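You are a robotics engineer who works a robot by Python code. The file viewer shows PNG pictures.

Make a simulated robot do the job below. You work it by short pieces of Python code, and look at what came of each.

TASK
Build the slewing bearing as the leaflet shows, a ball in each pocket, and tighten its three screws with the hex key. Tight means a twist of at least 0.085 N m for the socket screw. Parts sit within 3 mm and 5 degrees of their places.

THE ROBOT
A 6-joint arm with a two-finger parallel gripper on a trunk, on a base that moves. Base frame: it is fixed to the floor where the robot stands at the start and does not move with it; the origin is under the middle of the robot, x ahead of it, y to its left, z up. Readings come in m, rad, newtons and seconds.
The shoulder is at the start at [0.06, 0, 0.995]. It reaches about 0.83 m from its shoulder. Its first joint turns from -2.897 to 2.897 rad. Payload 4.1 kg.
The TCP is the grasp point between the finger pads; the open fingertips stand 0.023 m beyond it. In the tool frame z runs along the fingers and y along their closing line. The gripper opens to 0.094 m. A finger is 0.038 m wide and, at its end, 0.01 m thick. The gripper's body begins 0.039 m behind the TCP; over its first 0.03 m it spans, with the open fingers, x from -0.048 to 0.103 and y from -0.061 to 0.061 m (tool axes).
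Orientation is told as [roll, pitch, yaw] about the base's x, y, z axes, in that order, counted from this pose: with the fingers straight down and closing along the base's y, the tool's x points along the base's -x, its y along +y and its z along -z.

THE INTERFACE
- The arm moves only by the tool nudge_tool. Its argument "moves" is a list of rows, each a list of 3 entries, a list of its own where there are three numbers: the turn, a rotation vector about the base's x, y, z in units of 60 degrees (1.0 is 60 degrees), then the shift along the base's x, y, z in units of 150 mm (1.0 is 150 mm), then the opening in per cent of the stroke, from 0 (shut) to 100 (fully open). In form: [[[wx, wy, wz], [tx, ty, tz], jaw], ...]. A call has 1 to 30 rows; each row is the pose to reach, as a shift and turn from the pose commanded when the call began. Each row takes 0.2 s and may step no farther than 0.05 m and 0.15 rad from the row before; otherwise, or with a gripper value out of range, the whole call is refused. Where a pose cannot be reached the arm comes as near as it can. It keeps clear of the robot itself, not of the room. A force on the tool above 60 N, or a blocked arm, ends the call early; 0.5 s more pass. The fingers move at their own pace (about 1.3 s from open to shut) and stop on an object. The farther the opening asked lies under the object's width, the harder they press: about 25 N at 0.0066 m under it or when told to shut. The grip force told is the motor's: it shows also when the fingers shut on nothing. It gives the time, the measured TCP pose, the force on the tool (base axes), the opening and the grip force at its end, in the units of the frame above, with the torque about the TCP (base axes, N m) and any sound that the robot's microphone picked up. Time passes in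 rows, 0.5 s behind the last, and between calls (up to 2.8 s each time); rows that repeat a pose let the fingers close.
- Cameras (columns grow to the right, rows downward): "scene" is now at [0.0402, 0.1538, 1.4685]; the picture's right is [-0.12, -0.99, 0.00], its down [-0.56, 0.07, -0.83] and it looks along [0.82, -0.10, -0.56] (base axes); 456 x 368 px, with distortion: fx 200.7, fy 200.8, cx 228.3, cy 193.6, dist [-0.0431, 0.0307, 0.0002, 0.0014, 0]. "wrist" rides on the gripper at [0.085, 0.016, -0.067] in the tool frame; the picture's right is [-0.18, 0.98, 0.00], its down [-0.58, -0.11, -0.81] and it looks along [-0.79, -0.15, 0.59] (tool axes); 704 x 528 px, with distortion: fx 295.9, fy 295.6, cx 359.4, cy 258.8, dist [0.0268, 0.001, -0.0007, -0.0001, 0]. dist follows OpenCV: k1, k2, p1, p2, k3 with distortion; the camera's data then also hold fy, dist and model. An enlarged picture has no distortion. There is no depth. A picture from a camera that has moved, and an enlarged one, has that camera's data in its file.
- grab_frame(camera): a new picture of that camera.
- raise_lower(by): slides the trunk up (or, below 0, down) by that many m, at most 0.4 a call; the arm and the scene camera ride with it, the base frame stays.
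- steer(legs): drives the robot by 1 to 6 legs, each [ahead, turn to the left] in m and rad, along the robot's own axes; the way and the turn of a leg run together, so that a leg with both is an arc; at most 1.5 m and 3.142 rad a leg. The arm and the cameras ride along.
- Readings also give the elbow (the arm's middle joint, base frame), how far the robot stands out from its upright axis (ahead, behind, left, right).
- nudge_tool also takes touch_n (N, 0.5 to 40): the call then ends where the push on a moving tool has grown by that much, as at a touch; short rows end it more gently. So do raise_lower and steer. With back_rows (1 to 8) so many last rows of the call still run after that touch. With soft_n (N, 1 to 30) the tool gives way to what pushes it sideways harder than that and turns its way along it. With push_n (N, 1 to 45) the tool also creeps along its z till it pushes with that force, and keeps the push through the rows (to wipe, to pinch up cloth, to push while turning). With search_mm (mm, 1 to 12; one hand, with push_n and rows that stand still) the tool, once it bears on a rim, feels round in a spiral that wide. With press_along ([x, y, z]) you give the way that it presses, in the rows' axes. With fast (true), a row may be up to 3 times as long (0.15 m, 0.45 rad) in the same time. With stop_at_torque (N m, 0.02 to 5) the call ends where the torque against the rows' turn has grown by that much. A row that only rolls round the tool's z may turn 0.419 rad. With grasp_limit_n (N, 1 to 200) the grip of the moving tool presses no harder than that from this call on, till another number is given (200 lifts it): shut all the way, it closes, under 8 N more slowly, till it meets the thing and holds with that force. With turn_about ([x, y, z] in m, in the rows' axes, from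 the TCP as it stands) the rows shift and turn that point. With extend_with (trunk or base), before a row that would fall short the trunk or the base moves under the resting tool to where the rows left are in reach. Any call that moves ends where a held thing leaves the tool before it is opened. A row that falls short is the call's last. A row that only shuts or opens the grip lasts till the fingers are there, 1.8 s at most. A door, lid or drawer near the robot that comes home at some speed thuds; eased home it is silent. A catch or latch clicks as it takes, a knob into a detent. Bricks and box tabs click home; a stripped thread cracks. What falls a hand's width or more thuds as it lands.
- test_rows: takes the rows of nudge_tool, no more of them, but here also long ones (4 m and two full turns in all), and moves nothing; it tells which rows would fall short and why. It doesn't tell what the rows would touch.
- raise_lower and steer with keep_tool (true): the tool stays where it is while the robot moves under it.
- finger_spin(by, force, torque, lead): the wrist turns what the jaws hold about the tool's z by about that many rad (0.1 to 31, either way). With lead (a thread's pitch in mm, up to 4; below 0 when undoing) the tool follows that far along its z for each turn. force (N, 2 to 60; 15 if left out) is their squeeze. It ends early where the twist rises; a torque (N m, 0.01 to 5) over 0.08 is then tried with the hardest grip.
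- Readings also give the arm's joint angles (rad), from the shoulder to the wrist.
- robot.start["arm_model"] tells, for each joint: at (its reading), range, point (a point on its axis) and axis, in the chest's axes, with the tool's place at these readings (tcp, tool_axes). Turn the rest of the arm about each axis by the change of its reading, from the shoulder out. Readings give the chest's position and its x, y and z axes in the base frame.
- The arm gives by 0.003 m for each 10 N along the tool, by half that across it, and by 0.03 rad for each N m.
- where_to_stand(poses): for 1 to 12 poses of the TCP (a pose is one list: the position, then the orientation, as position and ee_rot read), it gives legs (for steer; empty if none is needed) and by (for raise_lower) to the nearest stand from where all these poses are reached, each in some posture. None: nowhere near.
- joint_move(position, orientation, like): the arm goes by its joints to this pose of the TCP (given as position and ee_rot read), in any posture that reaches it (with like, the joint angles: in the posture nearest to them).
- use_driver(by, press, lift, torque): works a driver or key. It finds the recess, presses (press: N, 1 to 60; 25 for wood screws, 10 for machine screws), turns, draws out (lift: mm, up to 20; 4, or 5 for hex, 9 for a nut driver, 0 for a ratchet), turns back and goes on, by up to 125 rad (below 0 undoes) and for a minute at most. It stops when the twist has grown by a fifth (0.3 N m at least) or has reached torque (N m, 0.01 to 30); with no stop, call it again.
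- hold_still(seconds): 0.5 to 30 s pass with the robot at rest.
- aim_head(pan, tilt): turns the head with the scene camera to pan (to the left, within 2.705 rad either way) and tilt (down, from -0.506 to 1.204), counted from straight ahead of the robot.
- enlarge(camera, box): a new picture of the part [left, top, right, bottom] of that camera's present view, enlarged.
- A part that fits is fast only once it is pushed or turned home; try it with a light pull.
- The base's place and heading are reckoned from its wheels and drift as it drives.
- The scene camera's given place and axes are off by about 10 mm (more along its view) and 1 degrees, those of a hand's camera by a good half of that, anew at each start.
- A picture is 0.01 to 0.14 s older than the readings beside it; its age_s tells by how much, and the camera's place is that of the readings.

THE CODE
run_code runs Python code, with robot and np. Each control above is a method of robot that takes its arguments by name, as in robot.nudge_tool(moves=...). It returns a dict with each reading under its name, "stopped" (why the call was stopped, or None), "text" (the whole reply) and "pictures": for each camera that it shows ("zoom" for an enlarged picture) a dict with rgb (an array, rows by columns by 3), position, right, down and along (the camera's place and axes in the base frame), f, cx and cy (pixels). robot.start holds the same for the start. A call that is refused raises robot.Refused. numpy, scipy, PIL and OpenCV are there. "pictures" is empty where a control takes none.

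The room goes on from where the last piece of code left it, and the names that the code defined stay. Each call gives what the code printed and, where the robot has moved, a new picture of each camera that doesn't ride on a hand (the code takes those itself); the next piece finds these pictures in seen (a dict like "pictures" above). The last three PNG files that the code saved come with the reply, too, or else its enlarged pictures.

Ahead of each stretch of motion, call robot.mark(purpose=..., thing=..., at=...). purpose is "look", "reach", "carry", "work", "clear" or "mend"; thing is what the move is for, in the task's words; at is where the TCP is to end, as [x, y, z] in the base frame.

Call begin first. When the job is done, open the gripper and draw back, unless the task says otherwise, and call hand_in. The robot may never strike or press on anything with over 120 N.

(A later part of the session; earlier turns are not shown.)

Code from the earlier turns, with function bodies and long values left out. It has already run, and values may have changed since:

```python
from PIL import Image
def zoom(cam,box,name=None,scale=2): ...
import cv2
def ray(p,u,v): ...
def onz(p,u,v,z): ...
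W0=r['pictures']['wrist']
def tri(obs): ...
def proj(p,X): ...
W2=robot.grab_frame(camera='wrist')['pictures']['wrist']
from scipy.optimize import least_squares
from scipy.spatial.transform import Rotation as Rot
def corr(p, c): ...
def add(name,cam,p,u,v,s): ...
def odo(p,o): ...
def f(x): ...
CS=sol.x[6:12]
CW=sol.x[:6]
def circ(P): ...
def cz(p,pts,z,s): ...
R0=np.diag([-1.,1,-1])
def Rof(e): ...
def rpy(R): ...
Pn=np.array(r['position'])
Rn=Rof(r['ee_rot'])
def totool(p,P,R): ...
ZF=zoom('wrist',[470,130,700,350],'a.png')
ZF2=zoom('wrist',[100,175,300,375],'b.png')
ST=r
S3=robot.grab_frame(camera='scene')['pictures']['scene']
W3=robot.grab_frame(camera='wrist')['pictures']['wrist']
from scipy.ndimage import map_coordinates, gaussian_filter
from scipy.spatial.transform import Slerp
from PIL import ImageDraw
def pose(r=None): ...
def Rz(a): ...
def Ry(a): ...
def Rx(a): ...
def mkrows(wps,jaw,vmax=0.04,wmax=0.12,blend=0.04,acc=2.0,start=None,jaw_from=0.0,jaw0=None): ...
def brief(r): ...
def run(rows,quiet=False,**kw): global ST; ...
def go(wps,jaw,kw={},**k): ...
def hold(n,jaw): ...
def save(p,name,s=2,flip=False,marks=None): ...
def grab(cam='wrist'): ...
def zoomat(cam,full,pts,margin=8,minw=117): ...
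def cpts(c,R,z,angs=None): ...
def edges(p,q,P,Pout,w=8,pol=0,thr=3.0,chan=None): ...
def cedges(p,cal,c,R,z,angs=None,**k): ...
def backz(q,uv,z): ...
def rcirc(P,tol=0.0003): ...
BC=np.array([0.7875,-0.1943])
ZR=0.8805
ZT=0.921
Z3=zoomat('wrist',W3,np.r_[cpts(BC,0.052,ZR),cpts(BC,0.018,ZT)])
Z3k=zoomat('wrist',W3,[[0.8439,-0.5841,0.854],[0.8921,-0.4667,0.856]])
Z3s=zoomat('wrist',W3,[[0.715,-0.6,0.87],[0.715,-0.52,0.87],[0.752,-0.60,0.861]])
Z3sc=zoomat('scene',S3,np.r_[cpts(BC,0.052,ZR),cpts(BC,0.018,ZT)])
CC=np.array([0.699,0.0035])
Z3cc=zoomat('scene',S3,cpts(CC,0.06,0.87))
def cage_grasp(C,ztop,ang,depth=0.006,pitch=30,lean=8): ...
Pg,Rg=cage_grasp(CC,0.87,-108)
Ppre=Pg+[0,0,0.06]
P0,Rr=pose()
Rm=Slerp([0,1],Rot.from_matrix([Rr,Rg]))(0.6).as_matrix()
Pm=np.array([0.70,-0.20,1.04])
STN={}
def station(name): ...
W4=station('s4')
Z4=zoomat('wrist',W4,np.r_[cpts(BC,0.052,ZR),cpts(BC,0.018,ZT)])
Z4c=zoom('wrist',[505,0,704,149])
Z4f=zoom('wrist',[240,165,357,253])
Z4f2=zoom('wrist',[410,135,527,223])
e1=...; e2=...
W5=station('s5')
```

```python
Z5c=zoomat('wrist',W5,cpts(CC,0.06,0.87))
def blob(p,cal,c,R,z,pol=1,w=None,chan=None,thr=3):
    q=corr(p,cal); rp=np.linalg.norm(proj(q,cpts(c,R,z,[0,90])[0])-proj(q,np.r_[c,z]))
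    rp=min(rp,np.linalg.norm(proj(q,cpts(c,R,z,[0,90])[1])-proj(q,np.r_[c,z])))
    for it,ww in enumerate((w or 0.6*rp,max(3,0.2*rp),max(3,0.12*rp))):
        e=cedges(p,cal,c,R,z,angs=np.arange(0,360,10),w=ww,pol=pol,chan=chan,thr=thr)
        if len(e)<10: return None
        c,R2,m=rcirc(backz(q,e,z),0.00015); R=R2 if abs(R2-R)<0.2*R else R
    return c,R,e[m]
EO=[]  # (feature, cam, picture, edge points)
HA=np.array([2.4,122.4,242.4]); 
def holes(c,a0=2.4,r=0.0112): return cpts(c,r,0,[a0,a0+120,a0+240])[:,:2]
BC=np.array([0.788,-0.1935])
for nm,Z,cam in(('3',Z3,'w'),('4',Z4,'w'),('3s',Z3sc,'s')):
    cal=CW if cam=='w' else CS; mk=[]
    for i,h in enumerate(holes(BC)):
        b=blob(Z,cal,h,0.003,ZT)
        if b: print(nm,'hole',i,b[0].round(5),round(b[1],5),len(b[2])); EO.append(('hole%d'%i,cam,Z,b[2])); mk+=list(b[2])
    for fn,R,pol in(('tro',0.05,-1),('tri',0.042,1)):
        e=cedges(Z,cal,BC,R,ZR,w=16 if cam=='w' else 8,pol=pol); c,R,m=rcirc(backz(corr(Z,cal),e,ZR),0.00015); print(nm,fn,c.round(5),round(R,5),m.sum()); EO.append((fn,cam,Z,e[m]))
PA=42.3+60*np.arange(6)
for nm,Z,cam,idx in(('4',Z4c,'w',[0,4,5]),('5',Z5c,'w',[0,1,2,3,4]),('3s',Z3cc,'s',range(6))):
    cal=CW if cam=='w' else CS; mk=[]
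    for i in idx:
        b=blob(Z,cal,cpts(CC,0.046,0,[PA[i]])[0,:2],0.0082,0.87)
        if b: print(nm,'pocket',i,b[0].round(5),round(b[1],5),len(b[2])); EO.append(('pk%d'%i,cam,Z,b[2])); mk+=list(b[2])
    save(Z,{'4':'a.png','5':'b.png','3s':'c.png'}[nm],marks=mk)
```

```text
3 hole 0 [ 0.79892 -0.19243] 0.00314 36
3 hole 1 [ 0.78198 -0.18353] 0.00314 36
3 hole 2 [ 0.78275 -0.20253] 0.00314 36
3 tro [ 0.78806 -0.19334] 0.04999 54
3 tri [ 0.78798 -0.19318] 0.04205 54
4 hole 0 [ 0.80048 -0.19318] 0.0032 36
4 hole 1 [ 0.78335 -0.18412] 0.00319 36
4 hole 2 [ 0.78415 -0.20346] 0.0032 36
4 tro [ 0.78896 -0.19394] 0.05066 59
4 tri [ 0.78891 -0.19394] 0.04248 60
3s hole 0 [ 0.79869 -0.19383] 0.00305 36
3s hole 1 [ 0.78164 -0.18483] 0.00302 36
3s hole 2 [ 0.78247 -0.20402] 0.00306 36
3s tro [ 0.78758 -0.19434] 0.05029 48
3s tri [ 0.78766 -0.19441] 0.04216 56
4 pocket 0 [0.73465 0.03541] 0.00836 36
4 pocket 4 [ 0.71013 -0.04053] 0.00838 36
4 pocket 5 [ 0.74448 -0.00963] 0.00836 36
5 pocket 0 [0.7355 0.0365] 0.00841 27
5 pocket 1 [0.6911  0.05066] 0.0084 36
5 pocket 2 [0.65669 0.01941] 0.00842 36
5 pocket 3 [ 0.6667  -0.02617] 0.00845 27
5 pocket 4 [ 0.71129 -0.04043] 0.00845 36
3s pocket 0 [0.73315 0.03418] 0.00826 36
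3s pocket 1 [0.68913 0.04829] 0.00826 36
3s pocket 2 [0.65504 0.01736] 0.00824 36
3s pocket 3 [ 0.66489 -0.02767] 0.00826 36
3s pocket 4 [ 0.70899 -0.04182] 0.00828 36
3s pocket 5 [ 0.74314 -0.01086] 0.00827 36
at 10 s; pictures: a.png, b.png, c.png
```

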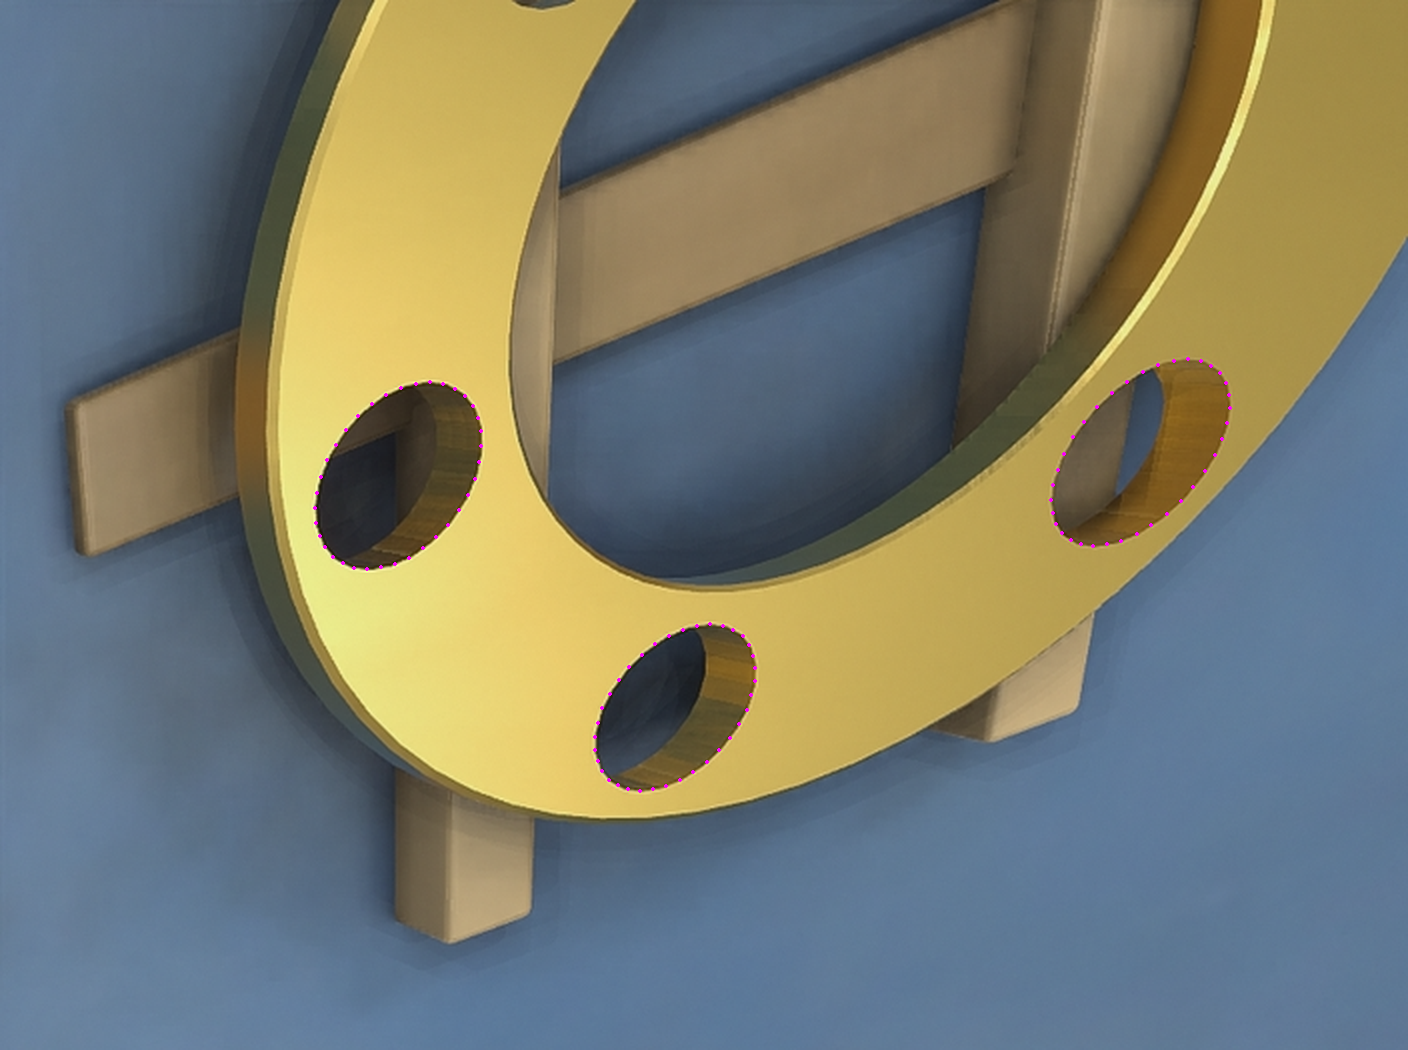

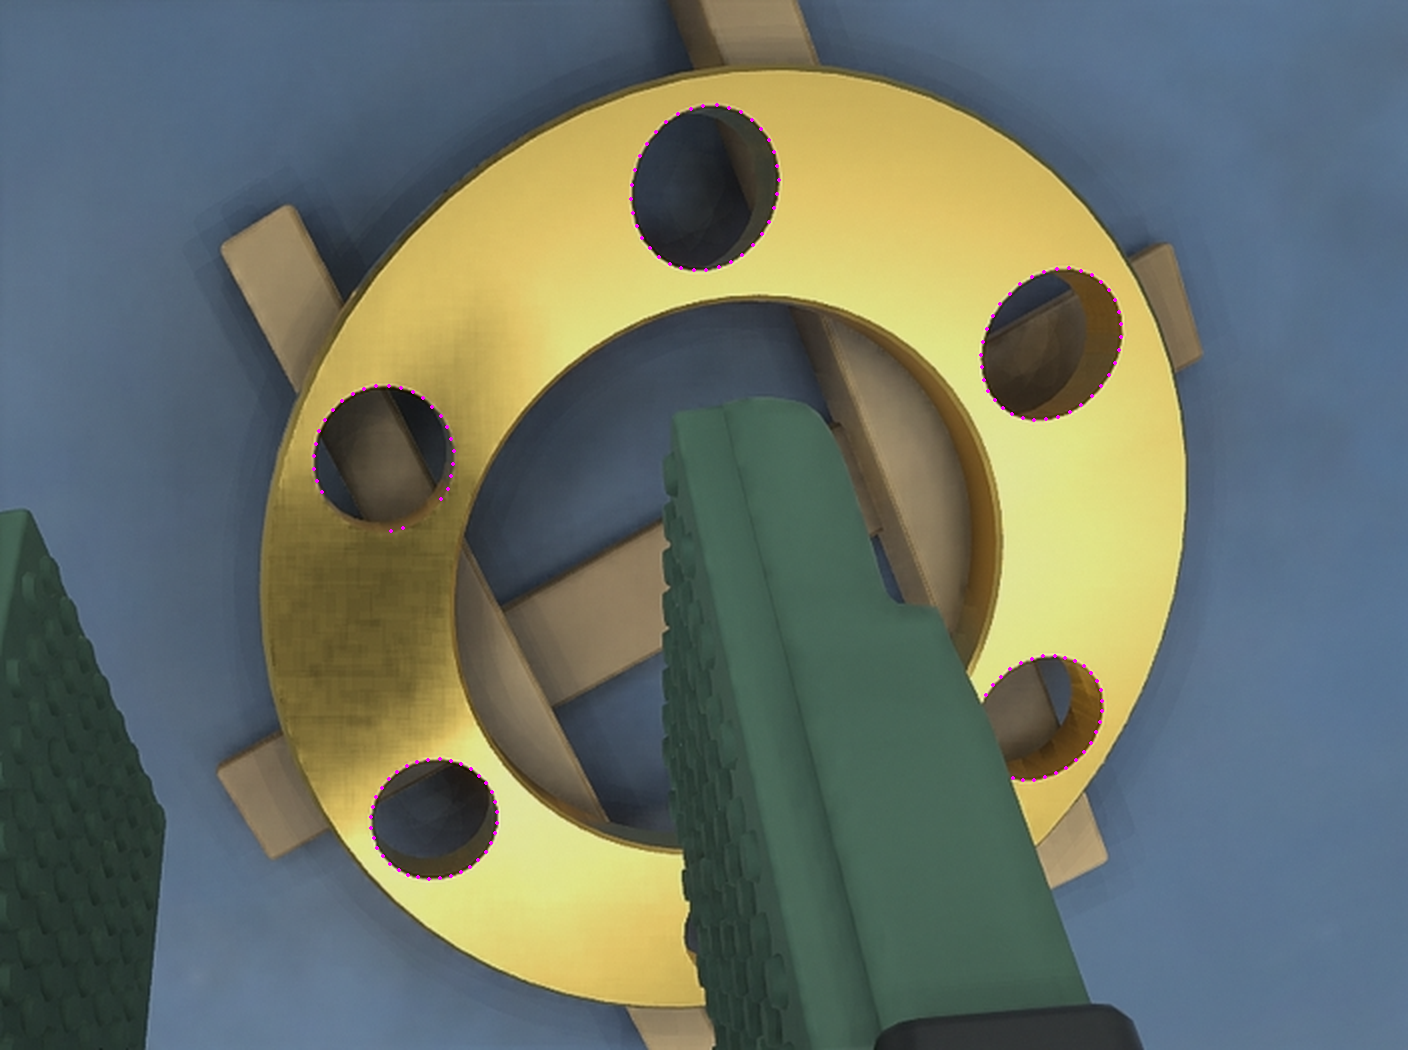

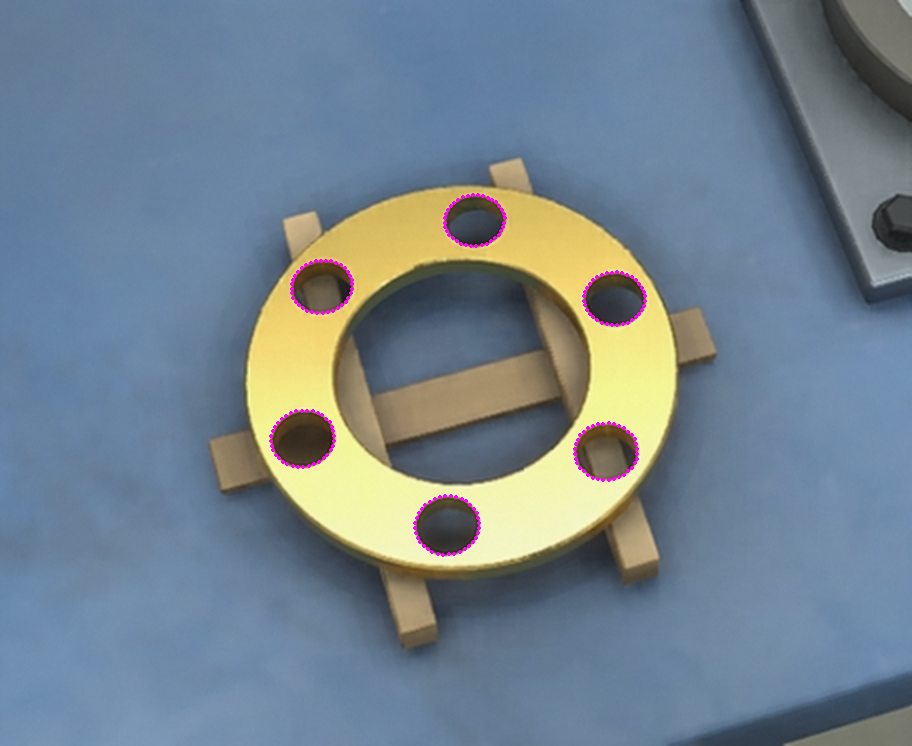

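```python
def rays(q,uv):
    uv=np.array(uv,float).reshape(-1,2)
    if q.get('dist') is not None:
        K=np.array([[q['f'],0,q['cx']],[0,q.get('fy',q['f']),q['cy']],[0,0,1.]]); xy=cv2.undistortPoints(uv[:,None],K,np.array(q['dist'],float))[:,0]
    else: xy=(uv-[q['cx'],q['cy']])/[q['f'],q.get('fy',q['f'])]
    return q['along']+xy[:,:1]*q['right']+xy[:,1:]*q['down']
def backz(q,uv,z):
    d=rays(q,uv); return q['position']+d*((z-q['position'][2])/d[:,2])[:,None]
PAR=dict(bx=0.788,by=-0.1935,zr=0.881,zt=0.922,ro=0.05,ri=0.042,ha=2.4,hr=0.011,hd=0.0031,cx=0.7,cy=0.004,cz=0.872,ca=42.3,cr=0.046,cd=0.00825)
def feat(n,P):
    if n=='tro': return P['bx'],P['by'],P['zr'],P['ro']
    if n=='tri': return P['bx'],P['by'],P['zr'],P['ri']
    if n.startswith('hole'): a=np.radians(P['ha']+120*int(n[4])); return P['bx']+P['hr']*np.cos(a),P['by']+P['hr']*np.sin(a),P['zt'],P['hd']
    if n.startswith('pk'): a=np.radians(P['ca']+60*int(n[2])); return P['cx']+P['cr']*np.cos(a),P['cy']+P['cr']*np.sin(a),P['cz'],P['cd']
    return P[n+'_x'],P[n+'_y'],P[n+'_z'],P[n+'_r']
PO=[]  # point marks (name, cam, picture, u, v)
def key_(p): return tuple(np.round(p['position'],5))
def BA(sp=0.0004,sr=0.0015,show=True):
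    ks=list(PAR); sts=sorted({key_(o[2]) for o in EO+PO})
    def f(x):
        P=dict(zip(ks,x[12:12+len(ks)])); N=x[12+len(ks):].reshape(-1,6); r=[]; cache={}
        def cam(c,p):
            if id(p) not in cache: cache[id(p)]=corr(p,(x[:6] if c=='w' else x[6:12])+N[sts.index(key_(p))])
            return cache[id(p)]
        for n,c,p,e in EO:
            q=cam(c,p); fx,fy,fz,R=feat(n,P); B=backz(q,e,fz); dist=np.dot([fx,fy,fz]-q['position'],q['along'])
            r.append((np.hypot(B[:,0]-fx,B[:,1]-fy)-R)*p['f']/dist/0.6)
        for n,c,p,u,v in PO: r.append((proj(cam(c,p),[P[n+'_x'],P[n+'_y'],P[n+'_z']])-[u,v])/0.7)
        r+=[x[:3]/0.008,x[3:6]/0.004,x[6:9]/0.015,x[9:12]/0.008,(N[:,:3]/sr).ravel(),(N[:,3:]/sp).ravel()]
        return np.concatenate(r)
    s=least_squares(f,np.r_[CW,CS,[PAR[k] for k in ks],np.zeros(6*len(sts))],x_scale='jac',loss='soft_l1',f_scale=2)
    sd=np.sqrt(np.diag(np.linalg.pinv(s.jac.T@s.jac)))
    if show:
        print('cost',round(s.cost,1),'n',len(s.fun),'CW',s.x[:6].round(4),sd[:6].round(4),'CS',s.x[6:12].round(4))
        print({k:(round(float(v),5),round(float(e),5)) for k,v,e in zip(ks,s.x[12:],sd[12:])})
        if sp>1e-5: print(dict(zip(sts,s.x[12+len(ks):].reshape(-1,6).round(4).tolist())))
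    return s.x[:6],s.x[6:12],dict(zip(ks,map(float,s.x[12:])))
a=BA(1e-6,1e-6); b=BA()
```

```text
cost 150.7 n 1177 CW [-0.0043  0.0048 -0.0057 -0.0079 -0.0006 -0.0002] [0.0005 0.0007 0.0006 0.0037 0.0012 0.002 ] CS [-0.0066  0.016  -0.0033  0.0048 -0.0089 -0.0135]
{'bx': (0.78387, 0.00146), 'by': (-0.19877, 0.00349), 'zr': (0.88478, 0.00217), 'zt': (0.92525, 0.00217), 'ro': (0.04985, 3e-05), 'ri': (0.04182, 3e-05), 'ha': (2.15413, 0.07642), 'hr': (0.01096, 1e-05), 'hd': (0.00313, 1e-05), 'cx': (0.69724, 0.00146), 'cy': (-0.00068, 0.00351), 'cz': (0.87272, 0.0022), 'ca': (42.16185, 0.04493), 'cr': (0.04627, 3e-05), 'cd': (0.00836, 1e-05)}
cost 32.6 n 1177 CW [-0.0049  0.0042 -0.0047 -0.001  -0.0015  0.0035] [0.0011 0.0023 0.0028 0.0032 0.0015 0.0025] CS [-0.0056  0.0119 -0.0041  0.0007 -0.0087 -0.0057]
{'bx': (0.78816, 0.0017), 'by': (-0.19205, 0.00305), 'zr': (0.88076, 0.00287), 'zt': (0.92124, 0.00281), 'ro': (0.04996, 0.00011), 'ri': (0.04192, 0.0001), 'ha': (2.13861, 0.20468), 'hr': (0.01099, 3e-05), 'hd': (0.00313, 1e-05), 'cx': (0.70084, 0.00165), 'cy': (0.00483, 0.00306), 'cz': (0.87049, 0.00287), 'ca': (42.14578, 0.19839), 'cr': (0.046, 0.00011), 'cd': (0.00831, 2e-05)}
{(np.float64(0.3956), np.float64(0.0446), np.float64(1.4278)): [-0.0001, 0.0001, -0.0, 0.0, -0.0, -0.0], (np.float64(0.6333), np.float64(-0.342), np.float64(1.2207)): [0.0008, -0.0006, 0.0003, -0.0003, 0.0002, -0.0001], (np.float64(0.6419), np.float64(-0.1828), np.float64(1.1301)): [-0.0007, 0.0003, -0.0016, 0.0007, -0.0004, 0.0004], (np.float64(0.6442), np.float64(-0.0292), np.float64(1.052)): [-0.0003, 0.0004, 0.001, -0.0003, 0.0002, -0.0002]}
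at 10 s; pictures: none, as the robot has not moved
```

```python
CW,CS,PAR=b
Z5f=zoom('wrist',[240,165,357,253]); Z5f2=zoom('wrist',[390,145,507,233])
im=Image.new('RGB',(1408,1056))
for k,Z in enumerate((Z4f,Z4f2,Z5f,Z5f2)): im.paste(Image.fromarray(Z['rgb']),((k%2)*704,(k//2)*528))
im.save('a.png')
```

```text
at 10 s; pictures: a.png
```

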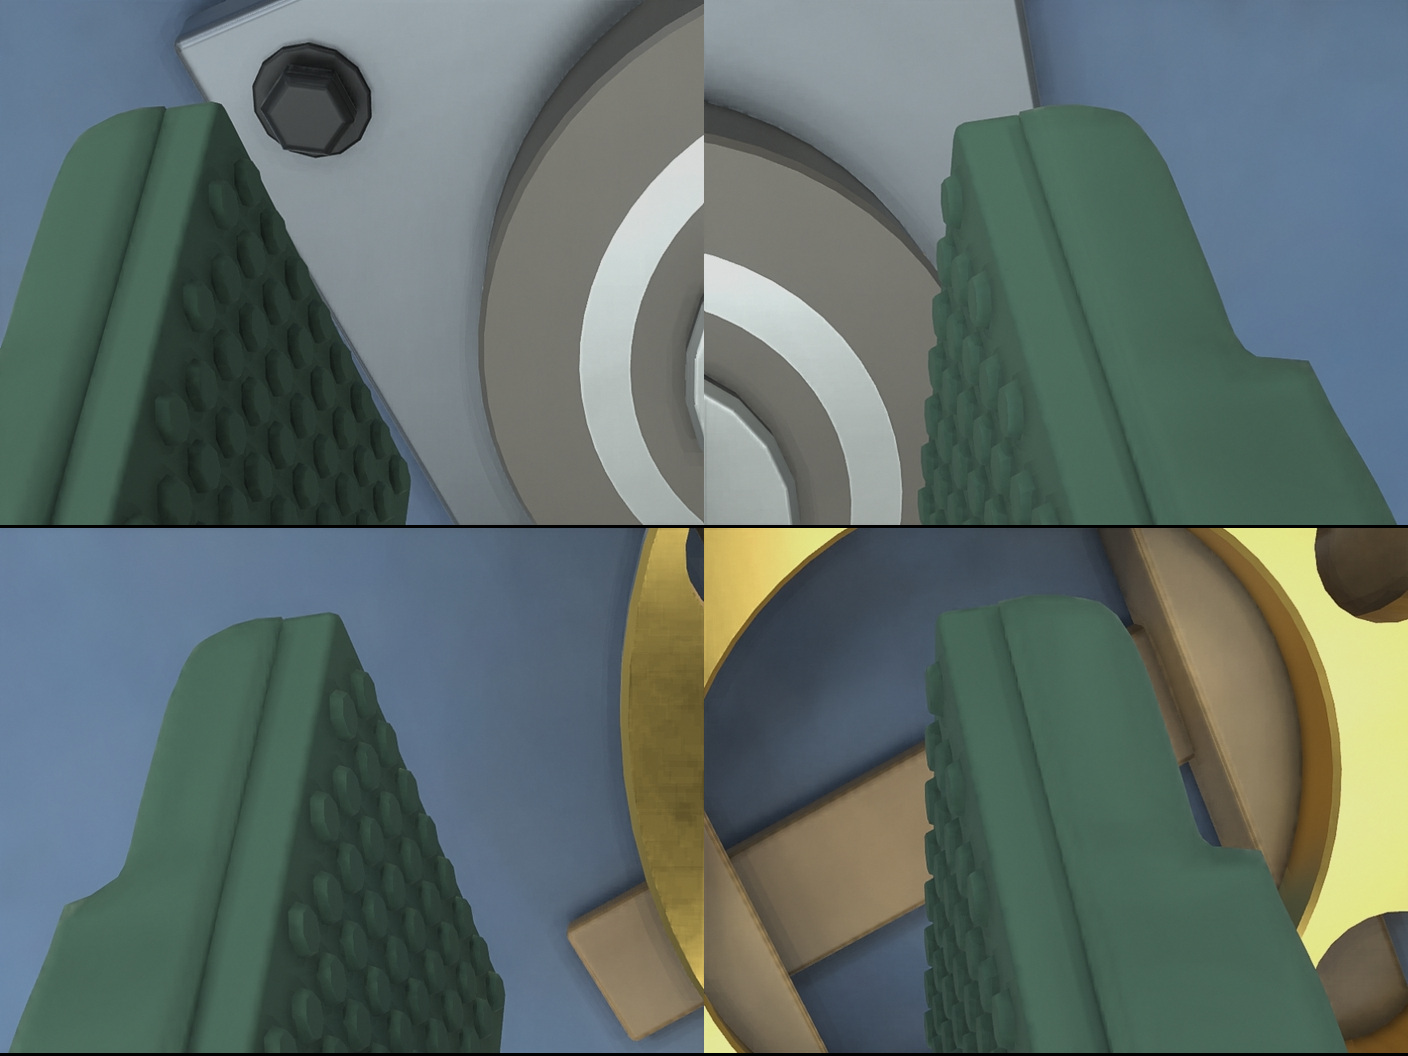

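```python
NOM=[totool(W0,*pose(robot.start)),totool(W2,Pn,Rn)]
def nominal():
    L=NOM+[totool(s['W'],s['P'],s['R']) for s in STN.values()]
    Rm=Rot.from_matrix([np.array([t['right'],t['down'],t['along']]).T for t in L]).mean().as_matrix()
    return np.mean([t['position'] for t in L],0),Rm
TP,TR=nominal(); print(TP,TR.T)
def intool(p,cal=None):
    q=dict(p); q['position']=TP.copy(); q['right'],q['down'],q['along']=TR.T
    return corr(q,CW if cal is None else cal)
FO=[('seam',-1,0.0599,Z4f,166,108),('seam',1,0.0599,Z4f2,315,114),('seam',-1,0.0449,Z5f,283,90),('seam',1,0.0449,Z5f2,294,76),('seam',1,0.0941,ZF,226,36),('seam',-1,0.0941,ZF2,409,38),
    ('far',-1,0.0599,Z4f,408,474),('far',-1,0.0449,Z5f,503,458),('far',-1,0.0941,ZF2,538,193)]
PAR.update(fx=0.0187,fy=0.004,fz=0.0227,fy2=0.0008)
def fres(cw,P):
    r=[]
    for n,sg,op,Z,u,v in FO:
        X=[P['fx'],sg*(op/2+P['fy']),P['fz']] if n=='seam' else [-P['fx'],sg*(op/2+P['fy2']),P['fz']]
        r+=list((proj(intool(Z,cw),X)-[u,v])/(1.2 if n=='seam' else 3))
    return np.r_[r,(P['fx']-0.0187)/0.0005,(P['fz']-0.0227)/0.0004,(P['fy2']-0.0008)/0.0005]
def BA(sp=0.0005,sr=0.0015,show=True):
    ks=list(PAR); sts=sorted({key_(o[2]) for o in EO+PO})
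    def f(x):
        P=dict(zip(ks,x[12:12+len(ks)])); N=x[12+len(ks):].reshape(-1,6); r=[]; cache={}
        def cam(c,p):
            if id(p) not in cache: cache[id(p)]=corr(p,(x[:6] if c=='w' else x[6:12])+N[sts.index(key_(p))])
            return cache[id(p)]
        for n,c,p,e in EO:
            q=cam(c,p); fx,fy,fz,R=feat(n,P); B=backz(q,e,fz); dist=np.dot([fx,fy,fz]-q['position'],q['along'])
            r.append((np.hypot(B[:,0]-fx,B[:,1]-fy)-R)*p['f']/dist/0.6)
        for n,c,p,u,v in PO: r.append((proj(cam(c,p),[P[n+'_x'],P[n+'_y'],P[n+'_z']])-[u,v])/0.7)
        r+=[fres(x[:6],P),x[:3]/0.008,x[3:6]/0.004,x[6:9]/0.015,x[9:12]/0.008,(N[:,:3]/sr).ravel(),(N[:,3:]/sp).ravel(),[(P['hr']-0.011)/0.00003,(P['cr']-0.046)/0.00005]]
        return np.concatenate(r)
    s=least_squares(f,np.r_[CW,CS,[PAR[k] for k in ks],np.zeros(6*len(sts))],x_scale='jac',loss='soft_l1',f_scale=2)
    sd=np.sqrt(np.diag(np.linalg.pinv(s.jac.T@s.jac)))
    global NOISE; NOISE=dict(zip(sts,s.x[12+len(ks):].reshape(-1,6)))
    if show:
        print('cost',round(s.cost,1),'n',len(s.fun),'CW',s.x[:6].round(4),sd[:6].round(4),'CS',s.x[6:12].round(4))
        print(' '.join('%s=%.5f(%.5f)'%(k,v,e) for k,v,e in zip(ks,s.x[12:],sd[12:])))
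        print(np.array(list(NOISE.values())).round(4))
    return s.x[:6],s.x[6:12],dict(zip(ks,map(float,s.x[12:])))
CW,CS,PAR=BA(); print(fres(CW,PAR).round(1))
def best(p,cam='w'): return corr(p,(CW if cam=='w' else CS)+NOISE.get(key_(p),np.zeros(6)))
# thickness of the cage from the pocket's lower rim
q=best(Z4c); c5=feat('pk5',PAR)
for z in np.arange(0.005,0.0101,0.001):
    print(round(z,4),[round(float(np.hypot(*(onz(q,u/2,v/2,c5[2]-z)[:2]-c5[:2]))),5) for u,v in((706,680),(660,750),(615,777))])
q=best(Z4)
for z in np.arange(0.002,0.0061,0.001): print('collar',round(z,4),cz(q,[(543,620),(735,443),(870,503),(600,490)],PAR['zr']+z,2),cz(q,[(388,600),(740,287),(1047,540),(465,410),(940,345),(440,770)],PAR['zr']+z,2))
```

```text
[ 0.0850861   0.0155856  -0.06663377] [[-1.84353991e-01  9.82859660e-01 -7.04073343e-04]
 [-5.82236752e-01 -1.09786631e-01 -8.05572629e-01]
 [-7.91842137e-01 -1.48100591e-01  5.92496620e-01]]
cost 35.2 n 1200 CW [-0.0048  0.006  -0.007  -0.0037 -0.0008  0.0051] [0.0011 0.0012 0.0009 0.0001 0.0004 0.0006] CS [-0.0056  0.0106 -0.0067  0.0041 -0.009  -0.0046]
bx=0.78879(0.00048) by=-0.19456(0.00039) zr=0.87971(0.00074) zt=0.92021(0.00071) ro=0.04998(0.00006) ri=0.04193(0.00005) ha=2.30976(0.09421) hr=0.01100(0.00002) hd=0.00314(0.00001) cx=0.70085(0.00050) cy=0.00213(0.00041) cz=0.86946(0.00072) ca=42.31363(0.07960) cr=0.04601(0.00004) cd=0.00831(0.00001) fx=0.01828(0.00015) fy=0.00418(0.00015) fz=0.02268(0.00039) fy2=0.00070(0.00021)
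[[-0.0001  0.0001 -0.0001  0.     -0.     -0.    ]
 [ 0.001  -0.      0.0006 -0.0003 -0.0002 -0.    ]
 [-0.0005  0.0002 -0.0017  0.0008 -0.0003  0.0003]
 [-0.0003  0.0003  0.0008 -0.0003  0.0004 -0.0004]]
[ 0.1 -0.2 -0.1 -0.2 -0.1  0.4  0.3 -0.4 -0.6  0.9 -0.  -0.2  0.2 -0.5
 -0.1  1.3 -0.2 -0.3 -0.8 -0.  -0.2]
0.005 [0.00657, 0.00659, 0.00786]
0.006 [0.00727, 0.00723, 0.0081]
0.007 [0.00799, 0.0079, 0.0084]
0.008 [0.00873, 0.0086, 0.00876]
0.009 [0.00948, 0.0093, 0.00917]
0.01 [0.01023, 0.01003, 0.00963]
collar 0.002 (array([ 0.7899, -0.1944]), np.float64(0.0178), 0.0001) (array([ 0.7897, -0.1946]), np.float64(0.0335), 0.00031)
collar 0.003 (array([ 0.7893, -0.1944]), np.float64(0.0178), 0.0001) (array([ 0.7891, -0.1946]), np.float64(0.0333), 0.00031)
collar 0.004 (array([ 0.7887, -0.1944]), np.float64(0.0177), 0.0001) (array([ 0.7884, -0.1946]), np.float64(0.0332), 0.00031)
collar 0.005 (array([ 0.7881, -0.1943]), np.float64(0.0176), 0.0001) (array([ 0.7878, -0.1945]), np.float64(0.0331), 0.00031)
collar 0.006 (array([ 0.7875, -0.1943]), np.float64(0.0175), 0.0001) (array([ 0.7872, -0.1945]), np.float64(0.0329), 0.00031)
at 10 s; pictures: none, as the robot has not moved
```

```python
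def toolfrom(q):
    T=intool(q); Rc=np.array([T['right'],T['down'],T['along']]).T; Rw=np.array([q['right'],q['down'],q['along']]).T
    R=Rw@Rc.T; return q['position']-R@T['position'],R
def fuse(W,r=None):
    P1,R1=pose(r); P2,R2=toolfrom(corr(W,CW)); return (P1+P2)/2,Rot.from_matrix([R1,R2]).mean().as_matrix()
CC=np.array([PAR['cx'],PAR['cy']]); BC=np.array([PAR['bx'],PAR['by']]); ZR=PAR['zr']; ZT=PAR['zt']
Pt,Rt=toolfrom(best(W5)); print(Pt,rpy(Rt),pose()[0])
yaw=-17.7
Pg=np.r_[CC,PAR['cz']-0.0063]+Rz(yaw)@np.array([0.0035,-0.0325,0]); Rg=Rz(yaw)@Rx(8)@Ry(30)@R0; Pg=Pg-Rg@np.array([-0.0185,0.0127,0.0227]); print(Pg)
robot.mark(purpose='reach',thing='cage',at=list(Pg))
run(mkrows([(Pg,Rg)],0.038,vmax=0.025,start=(Pt,Rt)))
W6=station('s6'); Z6=zoom('wrist',[270,60,640,338]); save(Z6,'a.png')
```

```text
[ 0.68170604 -0.04317993  0.95085699] [ 0.16259202  0.52326147 -0.23341001] [ 0.6814 -0.0435  0.9501]
[ 0.68480322 -0.04428514  0.89001593]
{'stopped': None, 'time_s': 11.3, 'position': [0.685, -0.0464, 0.8893], 'ee_rot': [0.164, 0.517, -0.225], 'wrist_force': [0.0, -0.8, -0.5], 'ft_torque': [-0.04, 0.02, 0.01], 'opening': 0.038, 'gripper_force': 0.1, 'joint angles': [0.017, 0.173, 0.0, 2.354, 0.311, 1.105, 0.072]}
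  | ["joints allow a turn about the tool's z of: [2.793, -2.967]"]
s6 cam in tool [ 0.0853  0.017  -0.0681] [-0.7923 -0.149   0.5917] [-0.184   0.9829  0.0011] chest [0.3897, -0.0999, 0.9953]
at 11 s; pictures: scene, a.png
```

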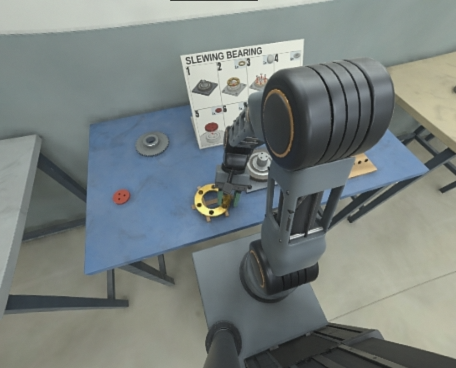

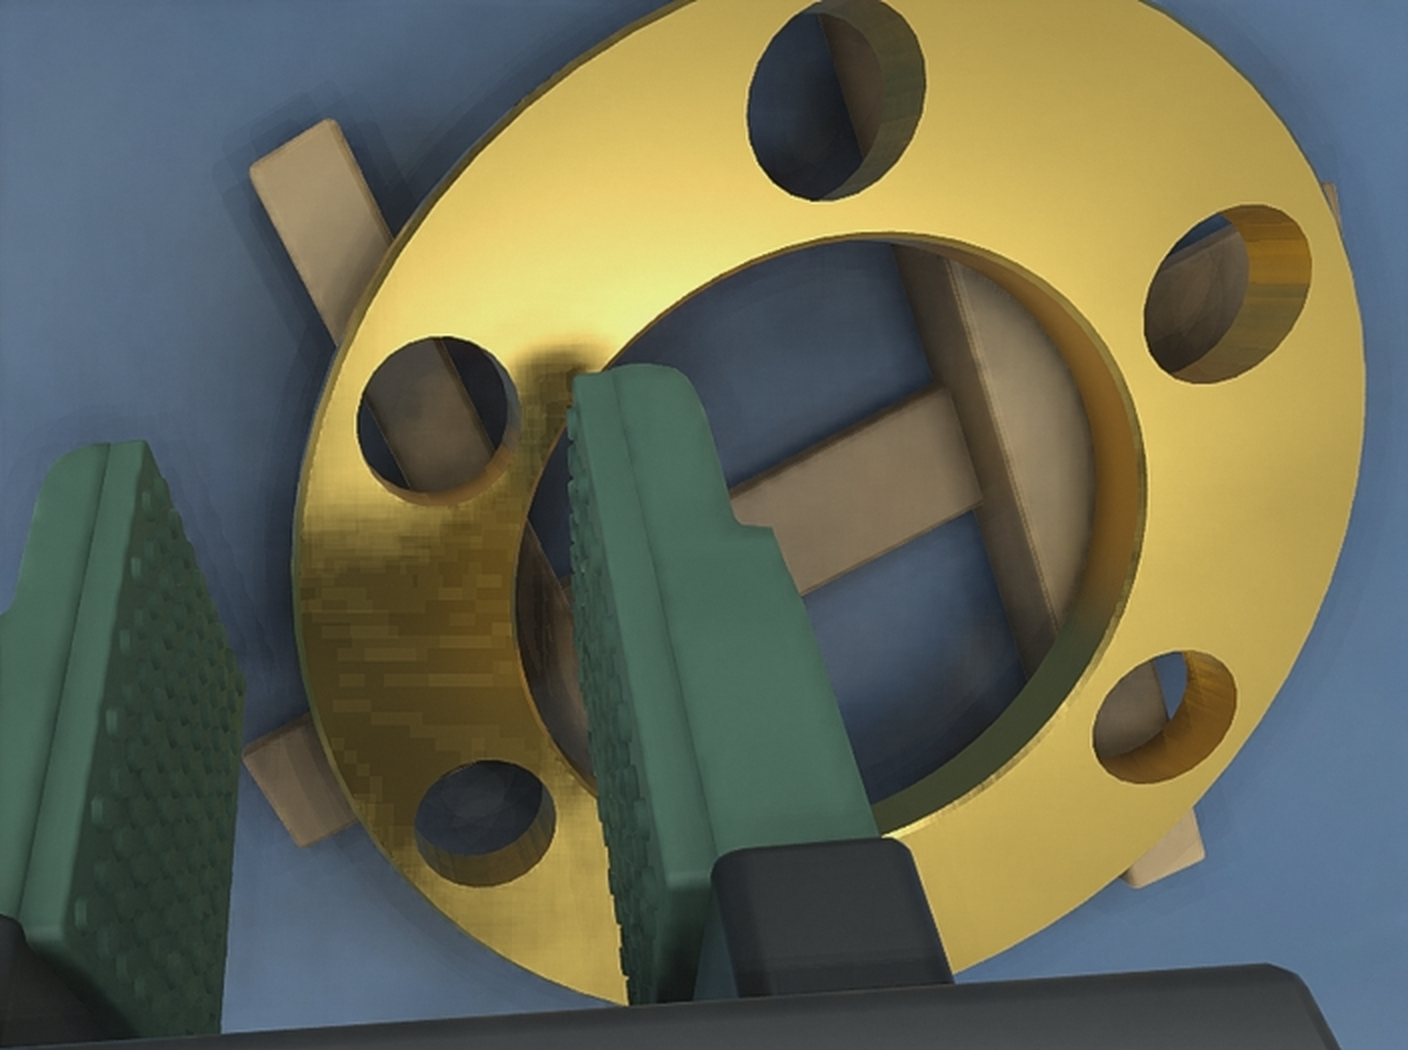

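```python
for i in (1,2,3,4,0):
    fx,fy,fz,R=feat('pk%d'%i,PAR); b=blob(Z6,CW,np.array([fx,fy]),R,fz,w=10)
    if b: print(i,(b[0]-[fx,fy]).round(5),round(b[1],5),len(b[2])); EO.append(('pk%d'%i,'w',Z6,b[2]))
TP,TR=nominal(); CW,CS,PAR=BA()
Pt,Rt=toolfrom(best(Z6)); print(Pt,rpy(Rt),Pg,rpy(Rg))
print('inner corner',Pt+Rt@[-0.0185,0.0127,0.0227],'cage top',PAR['cz'])
```

```text
1 [0.0004  0.00017] 0.00837 36
2 [2.5e-04 3.0e-05] 0.00836 30
3 [ 0.00027 -0.00018] 0.00834 33
4 [ 0.00051 -0.00025] 0.00837 33
0 [0.00064 0.00012] 0.00837 36
cost 39.7 n 1374 CW [-0.0046  0.0059 -0.0069 -0.0039 -0.001   0.0053] [0.0009 0.001  0.0008 0.0001 0.0003 0.0006] CS [-0.0056  0.0106 -0.0065  0.0044 -0.009  -0.0044]
bx=0.78870(0.00043) by=-0.19481(0.00034) zr=0.87962(0.00070) zt=0.92012(0.00068) ro=0.04997(0.00005) ri=0.04193(0.00005) ha=2.30249(0.08865) hr=0.01099(0.00001) hd=0.00314(0.00001) cx=0.70081(0.00043) cy=0.00185(0.00034) cz=0.86938(0.00068) ca=42.30440(0.06954) cr=0.04601(0.00004) cd=0.00831(0.00001) fx=0.01827(0.00015) fy=0.00418(0.00015) fz=0.02264(0.00039) fy2=0.00071(0.00020)
[[-0.0001  0.0001 -0.0001  0.     -0.     -0.    ]
 [ 0.0008  0.      0.0005 -0.0003 -0.0002 -0.0002]
 [-0.0007  0.0002 -0.0017  0.0008 -0.0002  0.0002]
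 [-0.0006  0.0003  0.0008 -0.0003  0.0006 -0.0005]
 [ 0.0006 -0.0001 -0.0001  0.0001 -0.0002  0.0003]]
[ 0.68571823 -0.04564705  0.89021894] [ 0.16254906  0.5170038  -0.22465616] [ 0.68480322 -0.04428514  0.89001593] [ 0.16088007  0.5179891  -0.22874391]
inner corner [ 0.6952029  -0.03119046  0.8633884 ] cage top 0.8693785684981192
at 11 s; pictures: none, as the robot has not moved
```

```python
def rowsd(ds,jaw,rv=None):
    j=float(np.clip(jaw/0.0941*100,0,100))
    return [[[0.,0.,0.] if rv is None else [float(x) for x in np.array(rv[i])/(np.pi/3)],[float(x) for x in np.array(d)/0.15],j] for i,d in enumerate(ds)]
robot.mark(purpose='reach',thing='cage',at=list(Pg))
run(rowsd([[-0.0004,0.001,-0.0002]]*4,0.0))
robot.mark(purpose='carry',thing='cage',at=[0.768,-0.238,0.912])
run(rowsd([[0,0,0.003],[0,0,0.01],[0,0,0.02],[0,0,0.028]],0.0))
W7=station('s7'); Z7=zoom('wrist',[290,50,680,343]); save(Z7,'a.png')
```

```text
{'stopped': None, 'time_s': 12.1, 'position': [0.6846, -0.0445, 0.89], 'ee_rot': [0.164, 0.517, -0.225], 'wrist_force': [-0.3, 0.0, 0.6], 'ft_torque': [-0.05, 0.02, -0.04], 'opening': 0.0244, 'gripper_force': 25.1, 'joint angles': [0.014, 0.171, 0.0, 2.358, 0.314, 1.103, 0.075]}
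  | ['mean force: [-0.51, 0.21, -0.26]', "joints allow a turn about the tool's z of: [2.793, -2.967]"]
{'stopped': None, 'time_s': 13.4, 'position': [0.6847, -0.0444, 0.9185], 'ee_rot': [0.156, 0.518, -0.228], 'wrist_force': [0.3, 0.2, -3.5], 'ft_torque': [-0.16, 0.06, 0.01], 'opening': 0.0244, 'gripper_force': 25.0, 'joint angles': [0.01, 0.094, 0.0, 2.339, 0.298, 1.194, 0.112]}
  | ["joints allow a turn about the tool's z of: [2.793, -2.967]"]
s7 cam in tool [ 0.085   0.0147 -0.0669] [-0.7923 -0.1483  0.5919] [-1.839e-01  9.829e-01  1.000e-04] chest [0.3899, -0.0998, 0.9953]
at 13 s; pictures: scene, a.png
```

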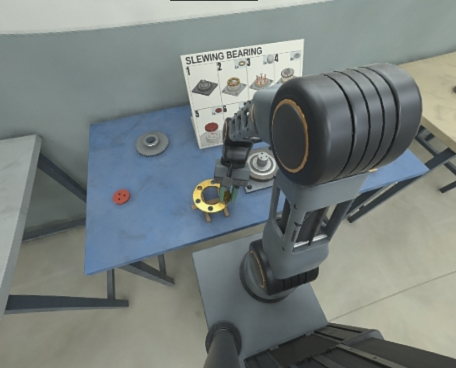

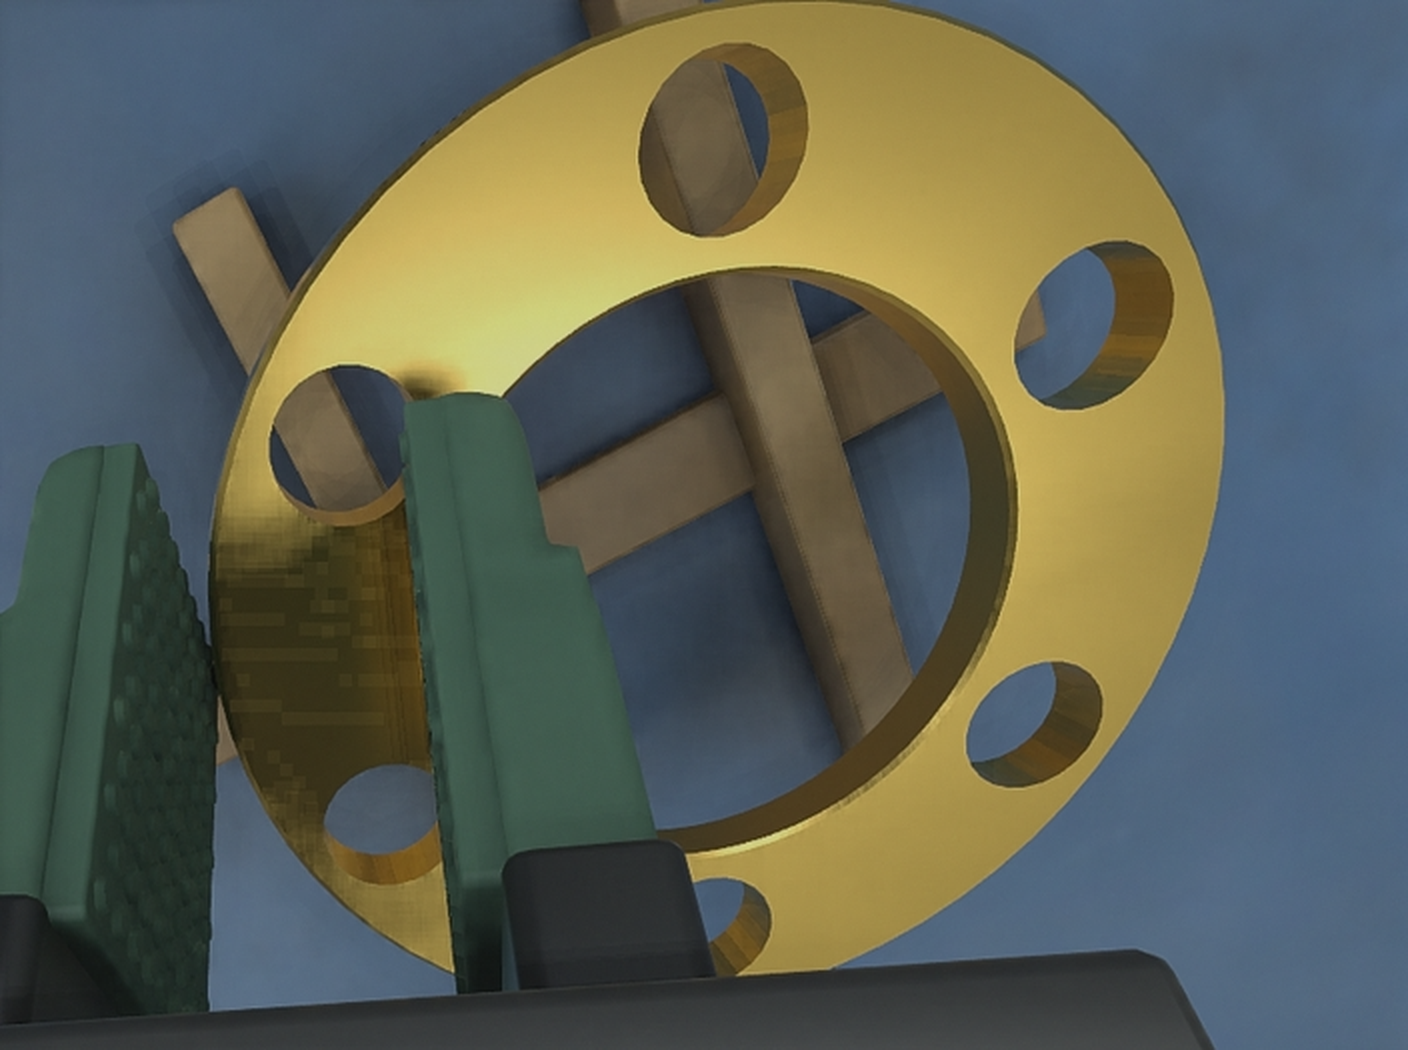

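```python
Z0=np.zeros(6)
def camin(q,Po,Ro): return totool(q,Po,Ro)
def fitobj(p,q,Po,Ro,circles,ws=(14,6,3),fix=None,tol=0.0002,prior=None):
    """q: camera in some frame; (Po,Ro): object's first guess in that frame; circles: (cx,cy,z,R,pol[,angs]) in the object's frame"""
    for w in ws:
        qo=camin(q,Po,Ro); E=[]
        for c in circles:
            angs=c[5] if len(c)>5 else np.arange(0,360,10)
            e=edges(p,qo,cpts(c[:2],c[3],c[2],angs),cpts(c[:2],c[3]+0.001,c[2],angs),w=w,pol=c[4],thr=2)
            if len(e)>=4: E.append((c,e))
        def f(x):
            qq=camin(q,Po+x[:3],Ro@Rot.from_rotvec(x[3:]).as_matrix()); r=[]
            for c,e in E:
                B=backz(qq,e,c[2]); r.append((np.hypot(B[:,0]-c[0],B[:,1]-c[1])-c[3])/0.00005)
            r.append(x/(np.array(prior) if prior is not None else np.array([.01,.01,.01,.1,.1,.1]))); return np.concatenate(r)
        s=least_squares(f,np.zeros(6),loss='cauchy',f_scale=max(1.,w/3),x_scale=[1e-3]*3+[1e-2]*3)
        Po=Po+s.x[:3]; Ro=Ro@Rot.from_rotvec(s.x[3:]).as_matrix()
    rr=np.abs(s.fun[:-6]); print('fit: n',len(rr),'inliers',(rr<2.5).sum(),'median mm',round(float(np.median(rr))*0.05,3))
    return Po,Ro,np.concatenate([e for c,e in E])
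CAGE=[(0.046*np.cos(a),0.046*np.sin(a),0,0.00831,1) for a in np.radians(60*np.arange(6))]
Pc=Rg.T@(np.r_[PAR['cx'],PAR['cy'],PAR['cz']]-Pg); Rc=Rg.T@Rz(PAR['ca'])
Pc,Rc,mk=fitobj(Z7,intool(Z7),Pc,Rc,CAGE[:5],ws=(20,8,3))
save(Z7,'a.png',marks=mk)
P,R=fuse(W7); print('in tool',Pc,'world',P+R@Pc,Rot.from_matrix(R@Rc).as_euler('xyz',degrees=True))
print('inner corner in cage frame',Rc.T@(np.array([-0.0185,0.0122,0.0227])-Pc),'outer',Rc.T@(np.array([-0.0185,-0.0122,0.0227])-Pc),Rc.T@(np.array([-0.0185,-0.020,0.0227])-Pc))
```

```text
fit: n 149 inliers 139 median mm 0.02
in tool [-0.01455031  0.0459916   0.0231759 ] world [0.70040501 0.00167022 0.89749791] [-0.10091925  0.30763117 42.27569121]
inner corner in cage frame [-0.02687361 -0.01990085 -0.00628204] outer [-0.04774578 -0.03206604 -0.00970561] [-0.05441803 -0.03595491 -0.01080002]
at 13 s; pictures: a.png
```

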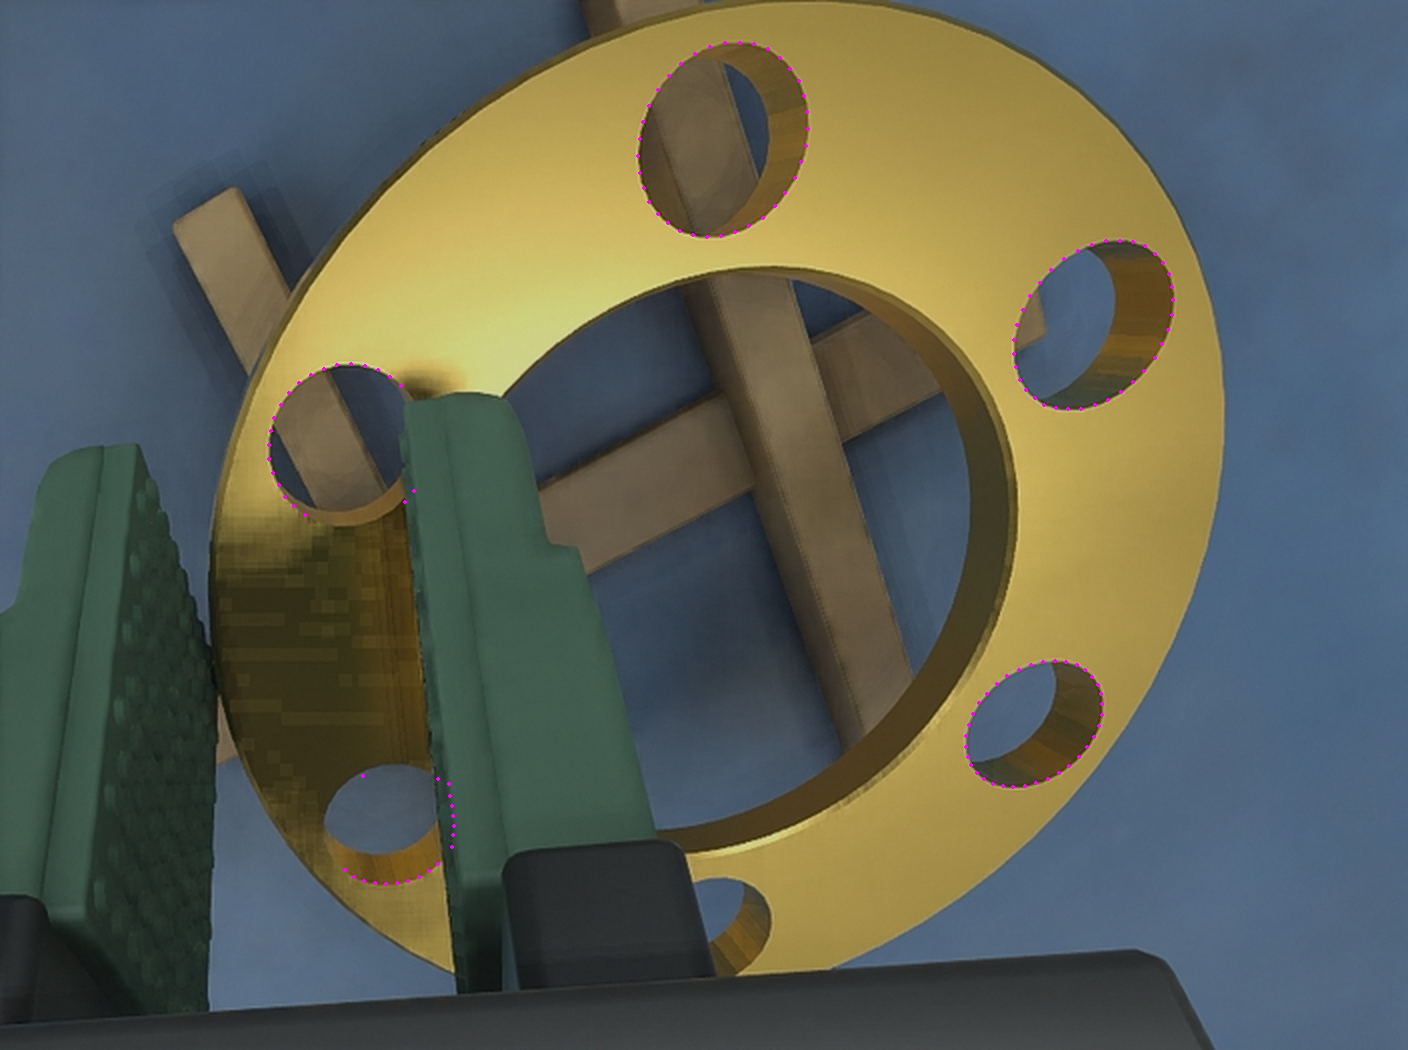

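```python
def toolfor(Pw,Rw,Po,Ro):
    R=Rw@Ro.T; return np.array(Pw)-R@Po,R
BC=np.array([PAR['bx'],PAR['by']]); ZR=PAR['zr']; ZT=PAR['zt']
Pa,Ra=toolfor(np.r_[BC,0.95],Rz(32.3),Pc,Rc); Pb,Rb=toolfor(np.r_[BC,ZR+0.0075+0.013],Rz(32.3),Pc,Rc)
P,R=fuse(W7)
robot.mark(purpose='carry',thing='cage',at=list(Pb-[0,0,0.01]))
rows=mkrows([(P+[0.01,-0.02,0.05],R),(Pa,Ra),(Pb,Rb)],0.0,vmax=0.03,blend=0.015,start=(P,R))
print(len(rows)); run(rows)
W8=station('s8'); Z8=zoom('wrist',[290,50,680,343]); save(Z8,'a.png'); print(Pb,rpy(Rb))
```

```text
12
{'stopped': None, 'time_s': 16.2, 'position': [0.7668, -0.239, 0.9187], 'ee_rot': [0.171, 0.522, -0.399], 'wrist_force': [-0.1, -0.2, -3.7], 'ft_torque': [-0.16, 0.09, -0.02], 'opening': 0.0244, 'gripper_force': 25.7, 'joint angles': [0.518, 0.408, 0.0, 1.887, 0.133, 1.381, -0.101]}
  | ["joints allow a turn about the tool's z of: [2.967, -2.793]"]
s8 cam in tool [ 0.0856  0.0147 -0.0668] [-0.7933 -0.1469  0.5908] [-0.185   0.9827 -0.0041] chest [0.39, -0.1, 0.9953]
[ 0.76498887 -0.23813258  0.92074023] [ 0.16203264  0.51612674 -0.39884837]
at 16 s; pictures: scene, a.png
```

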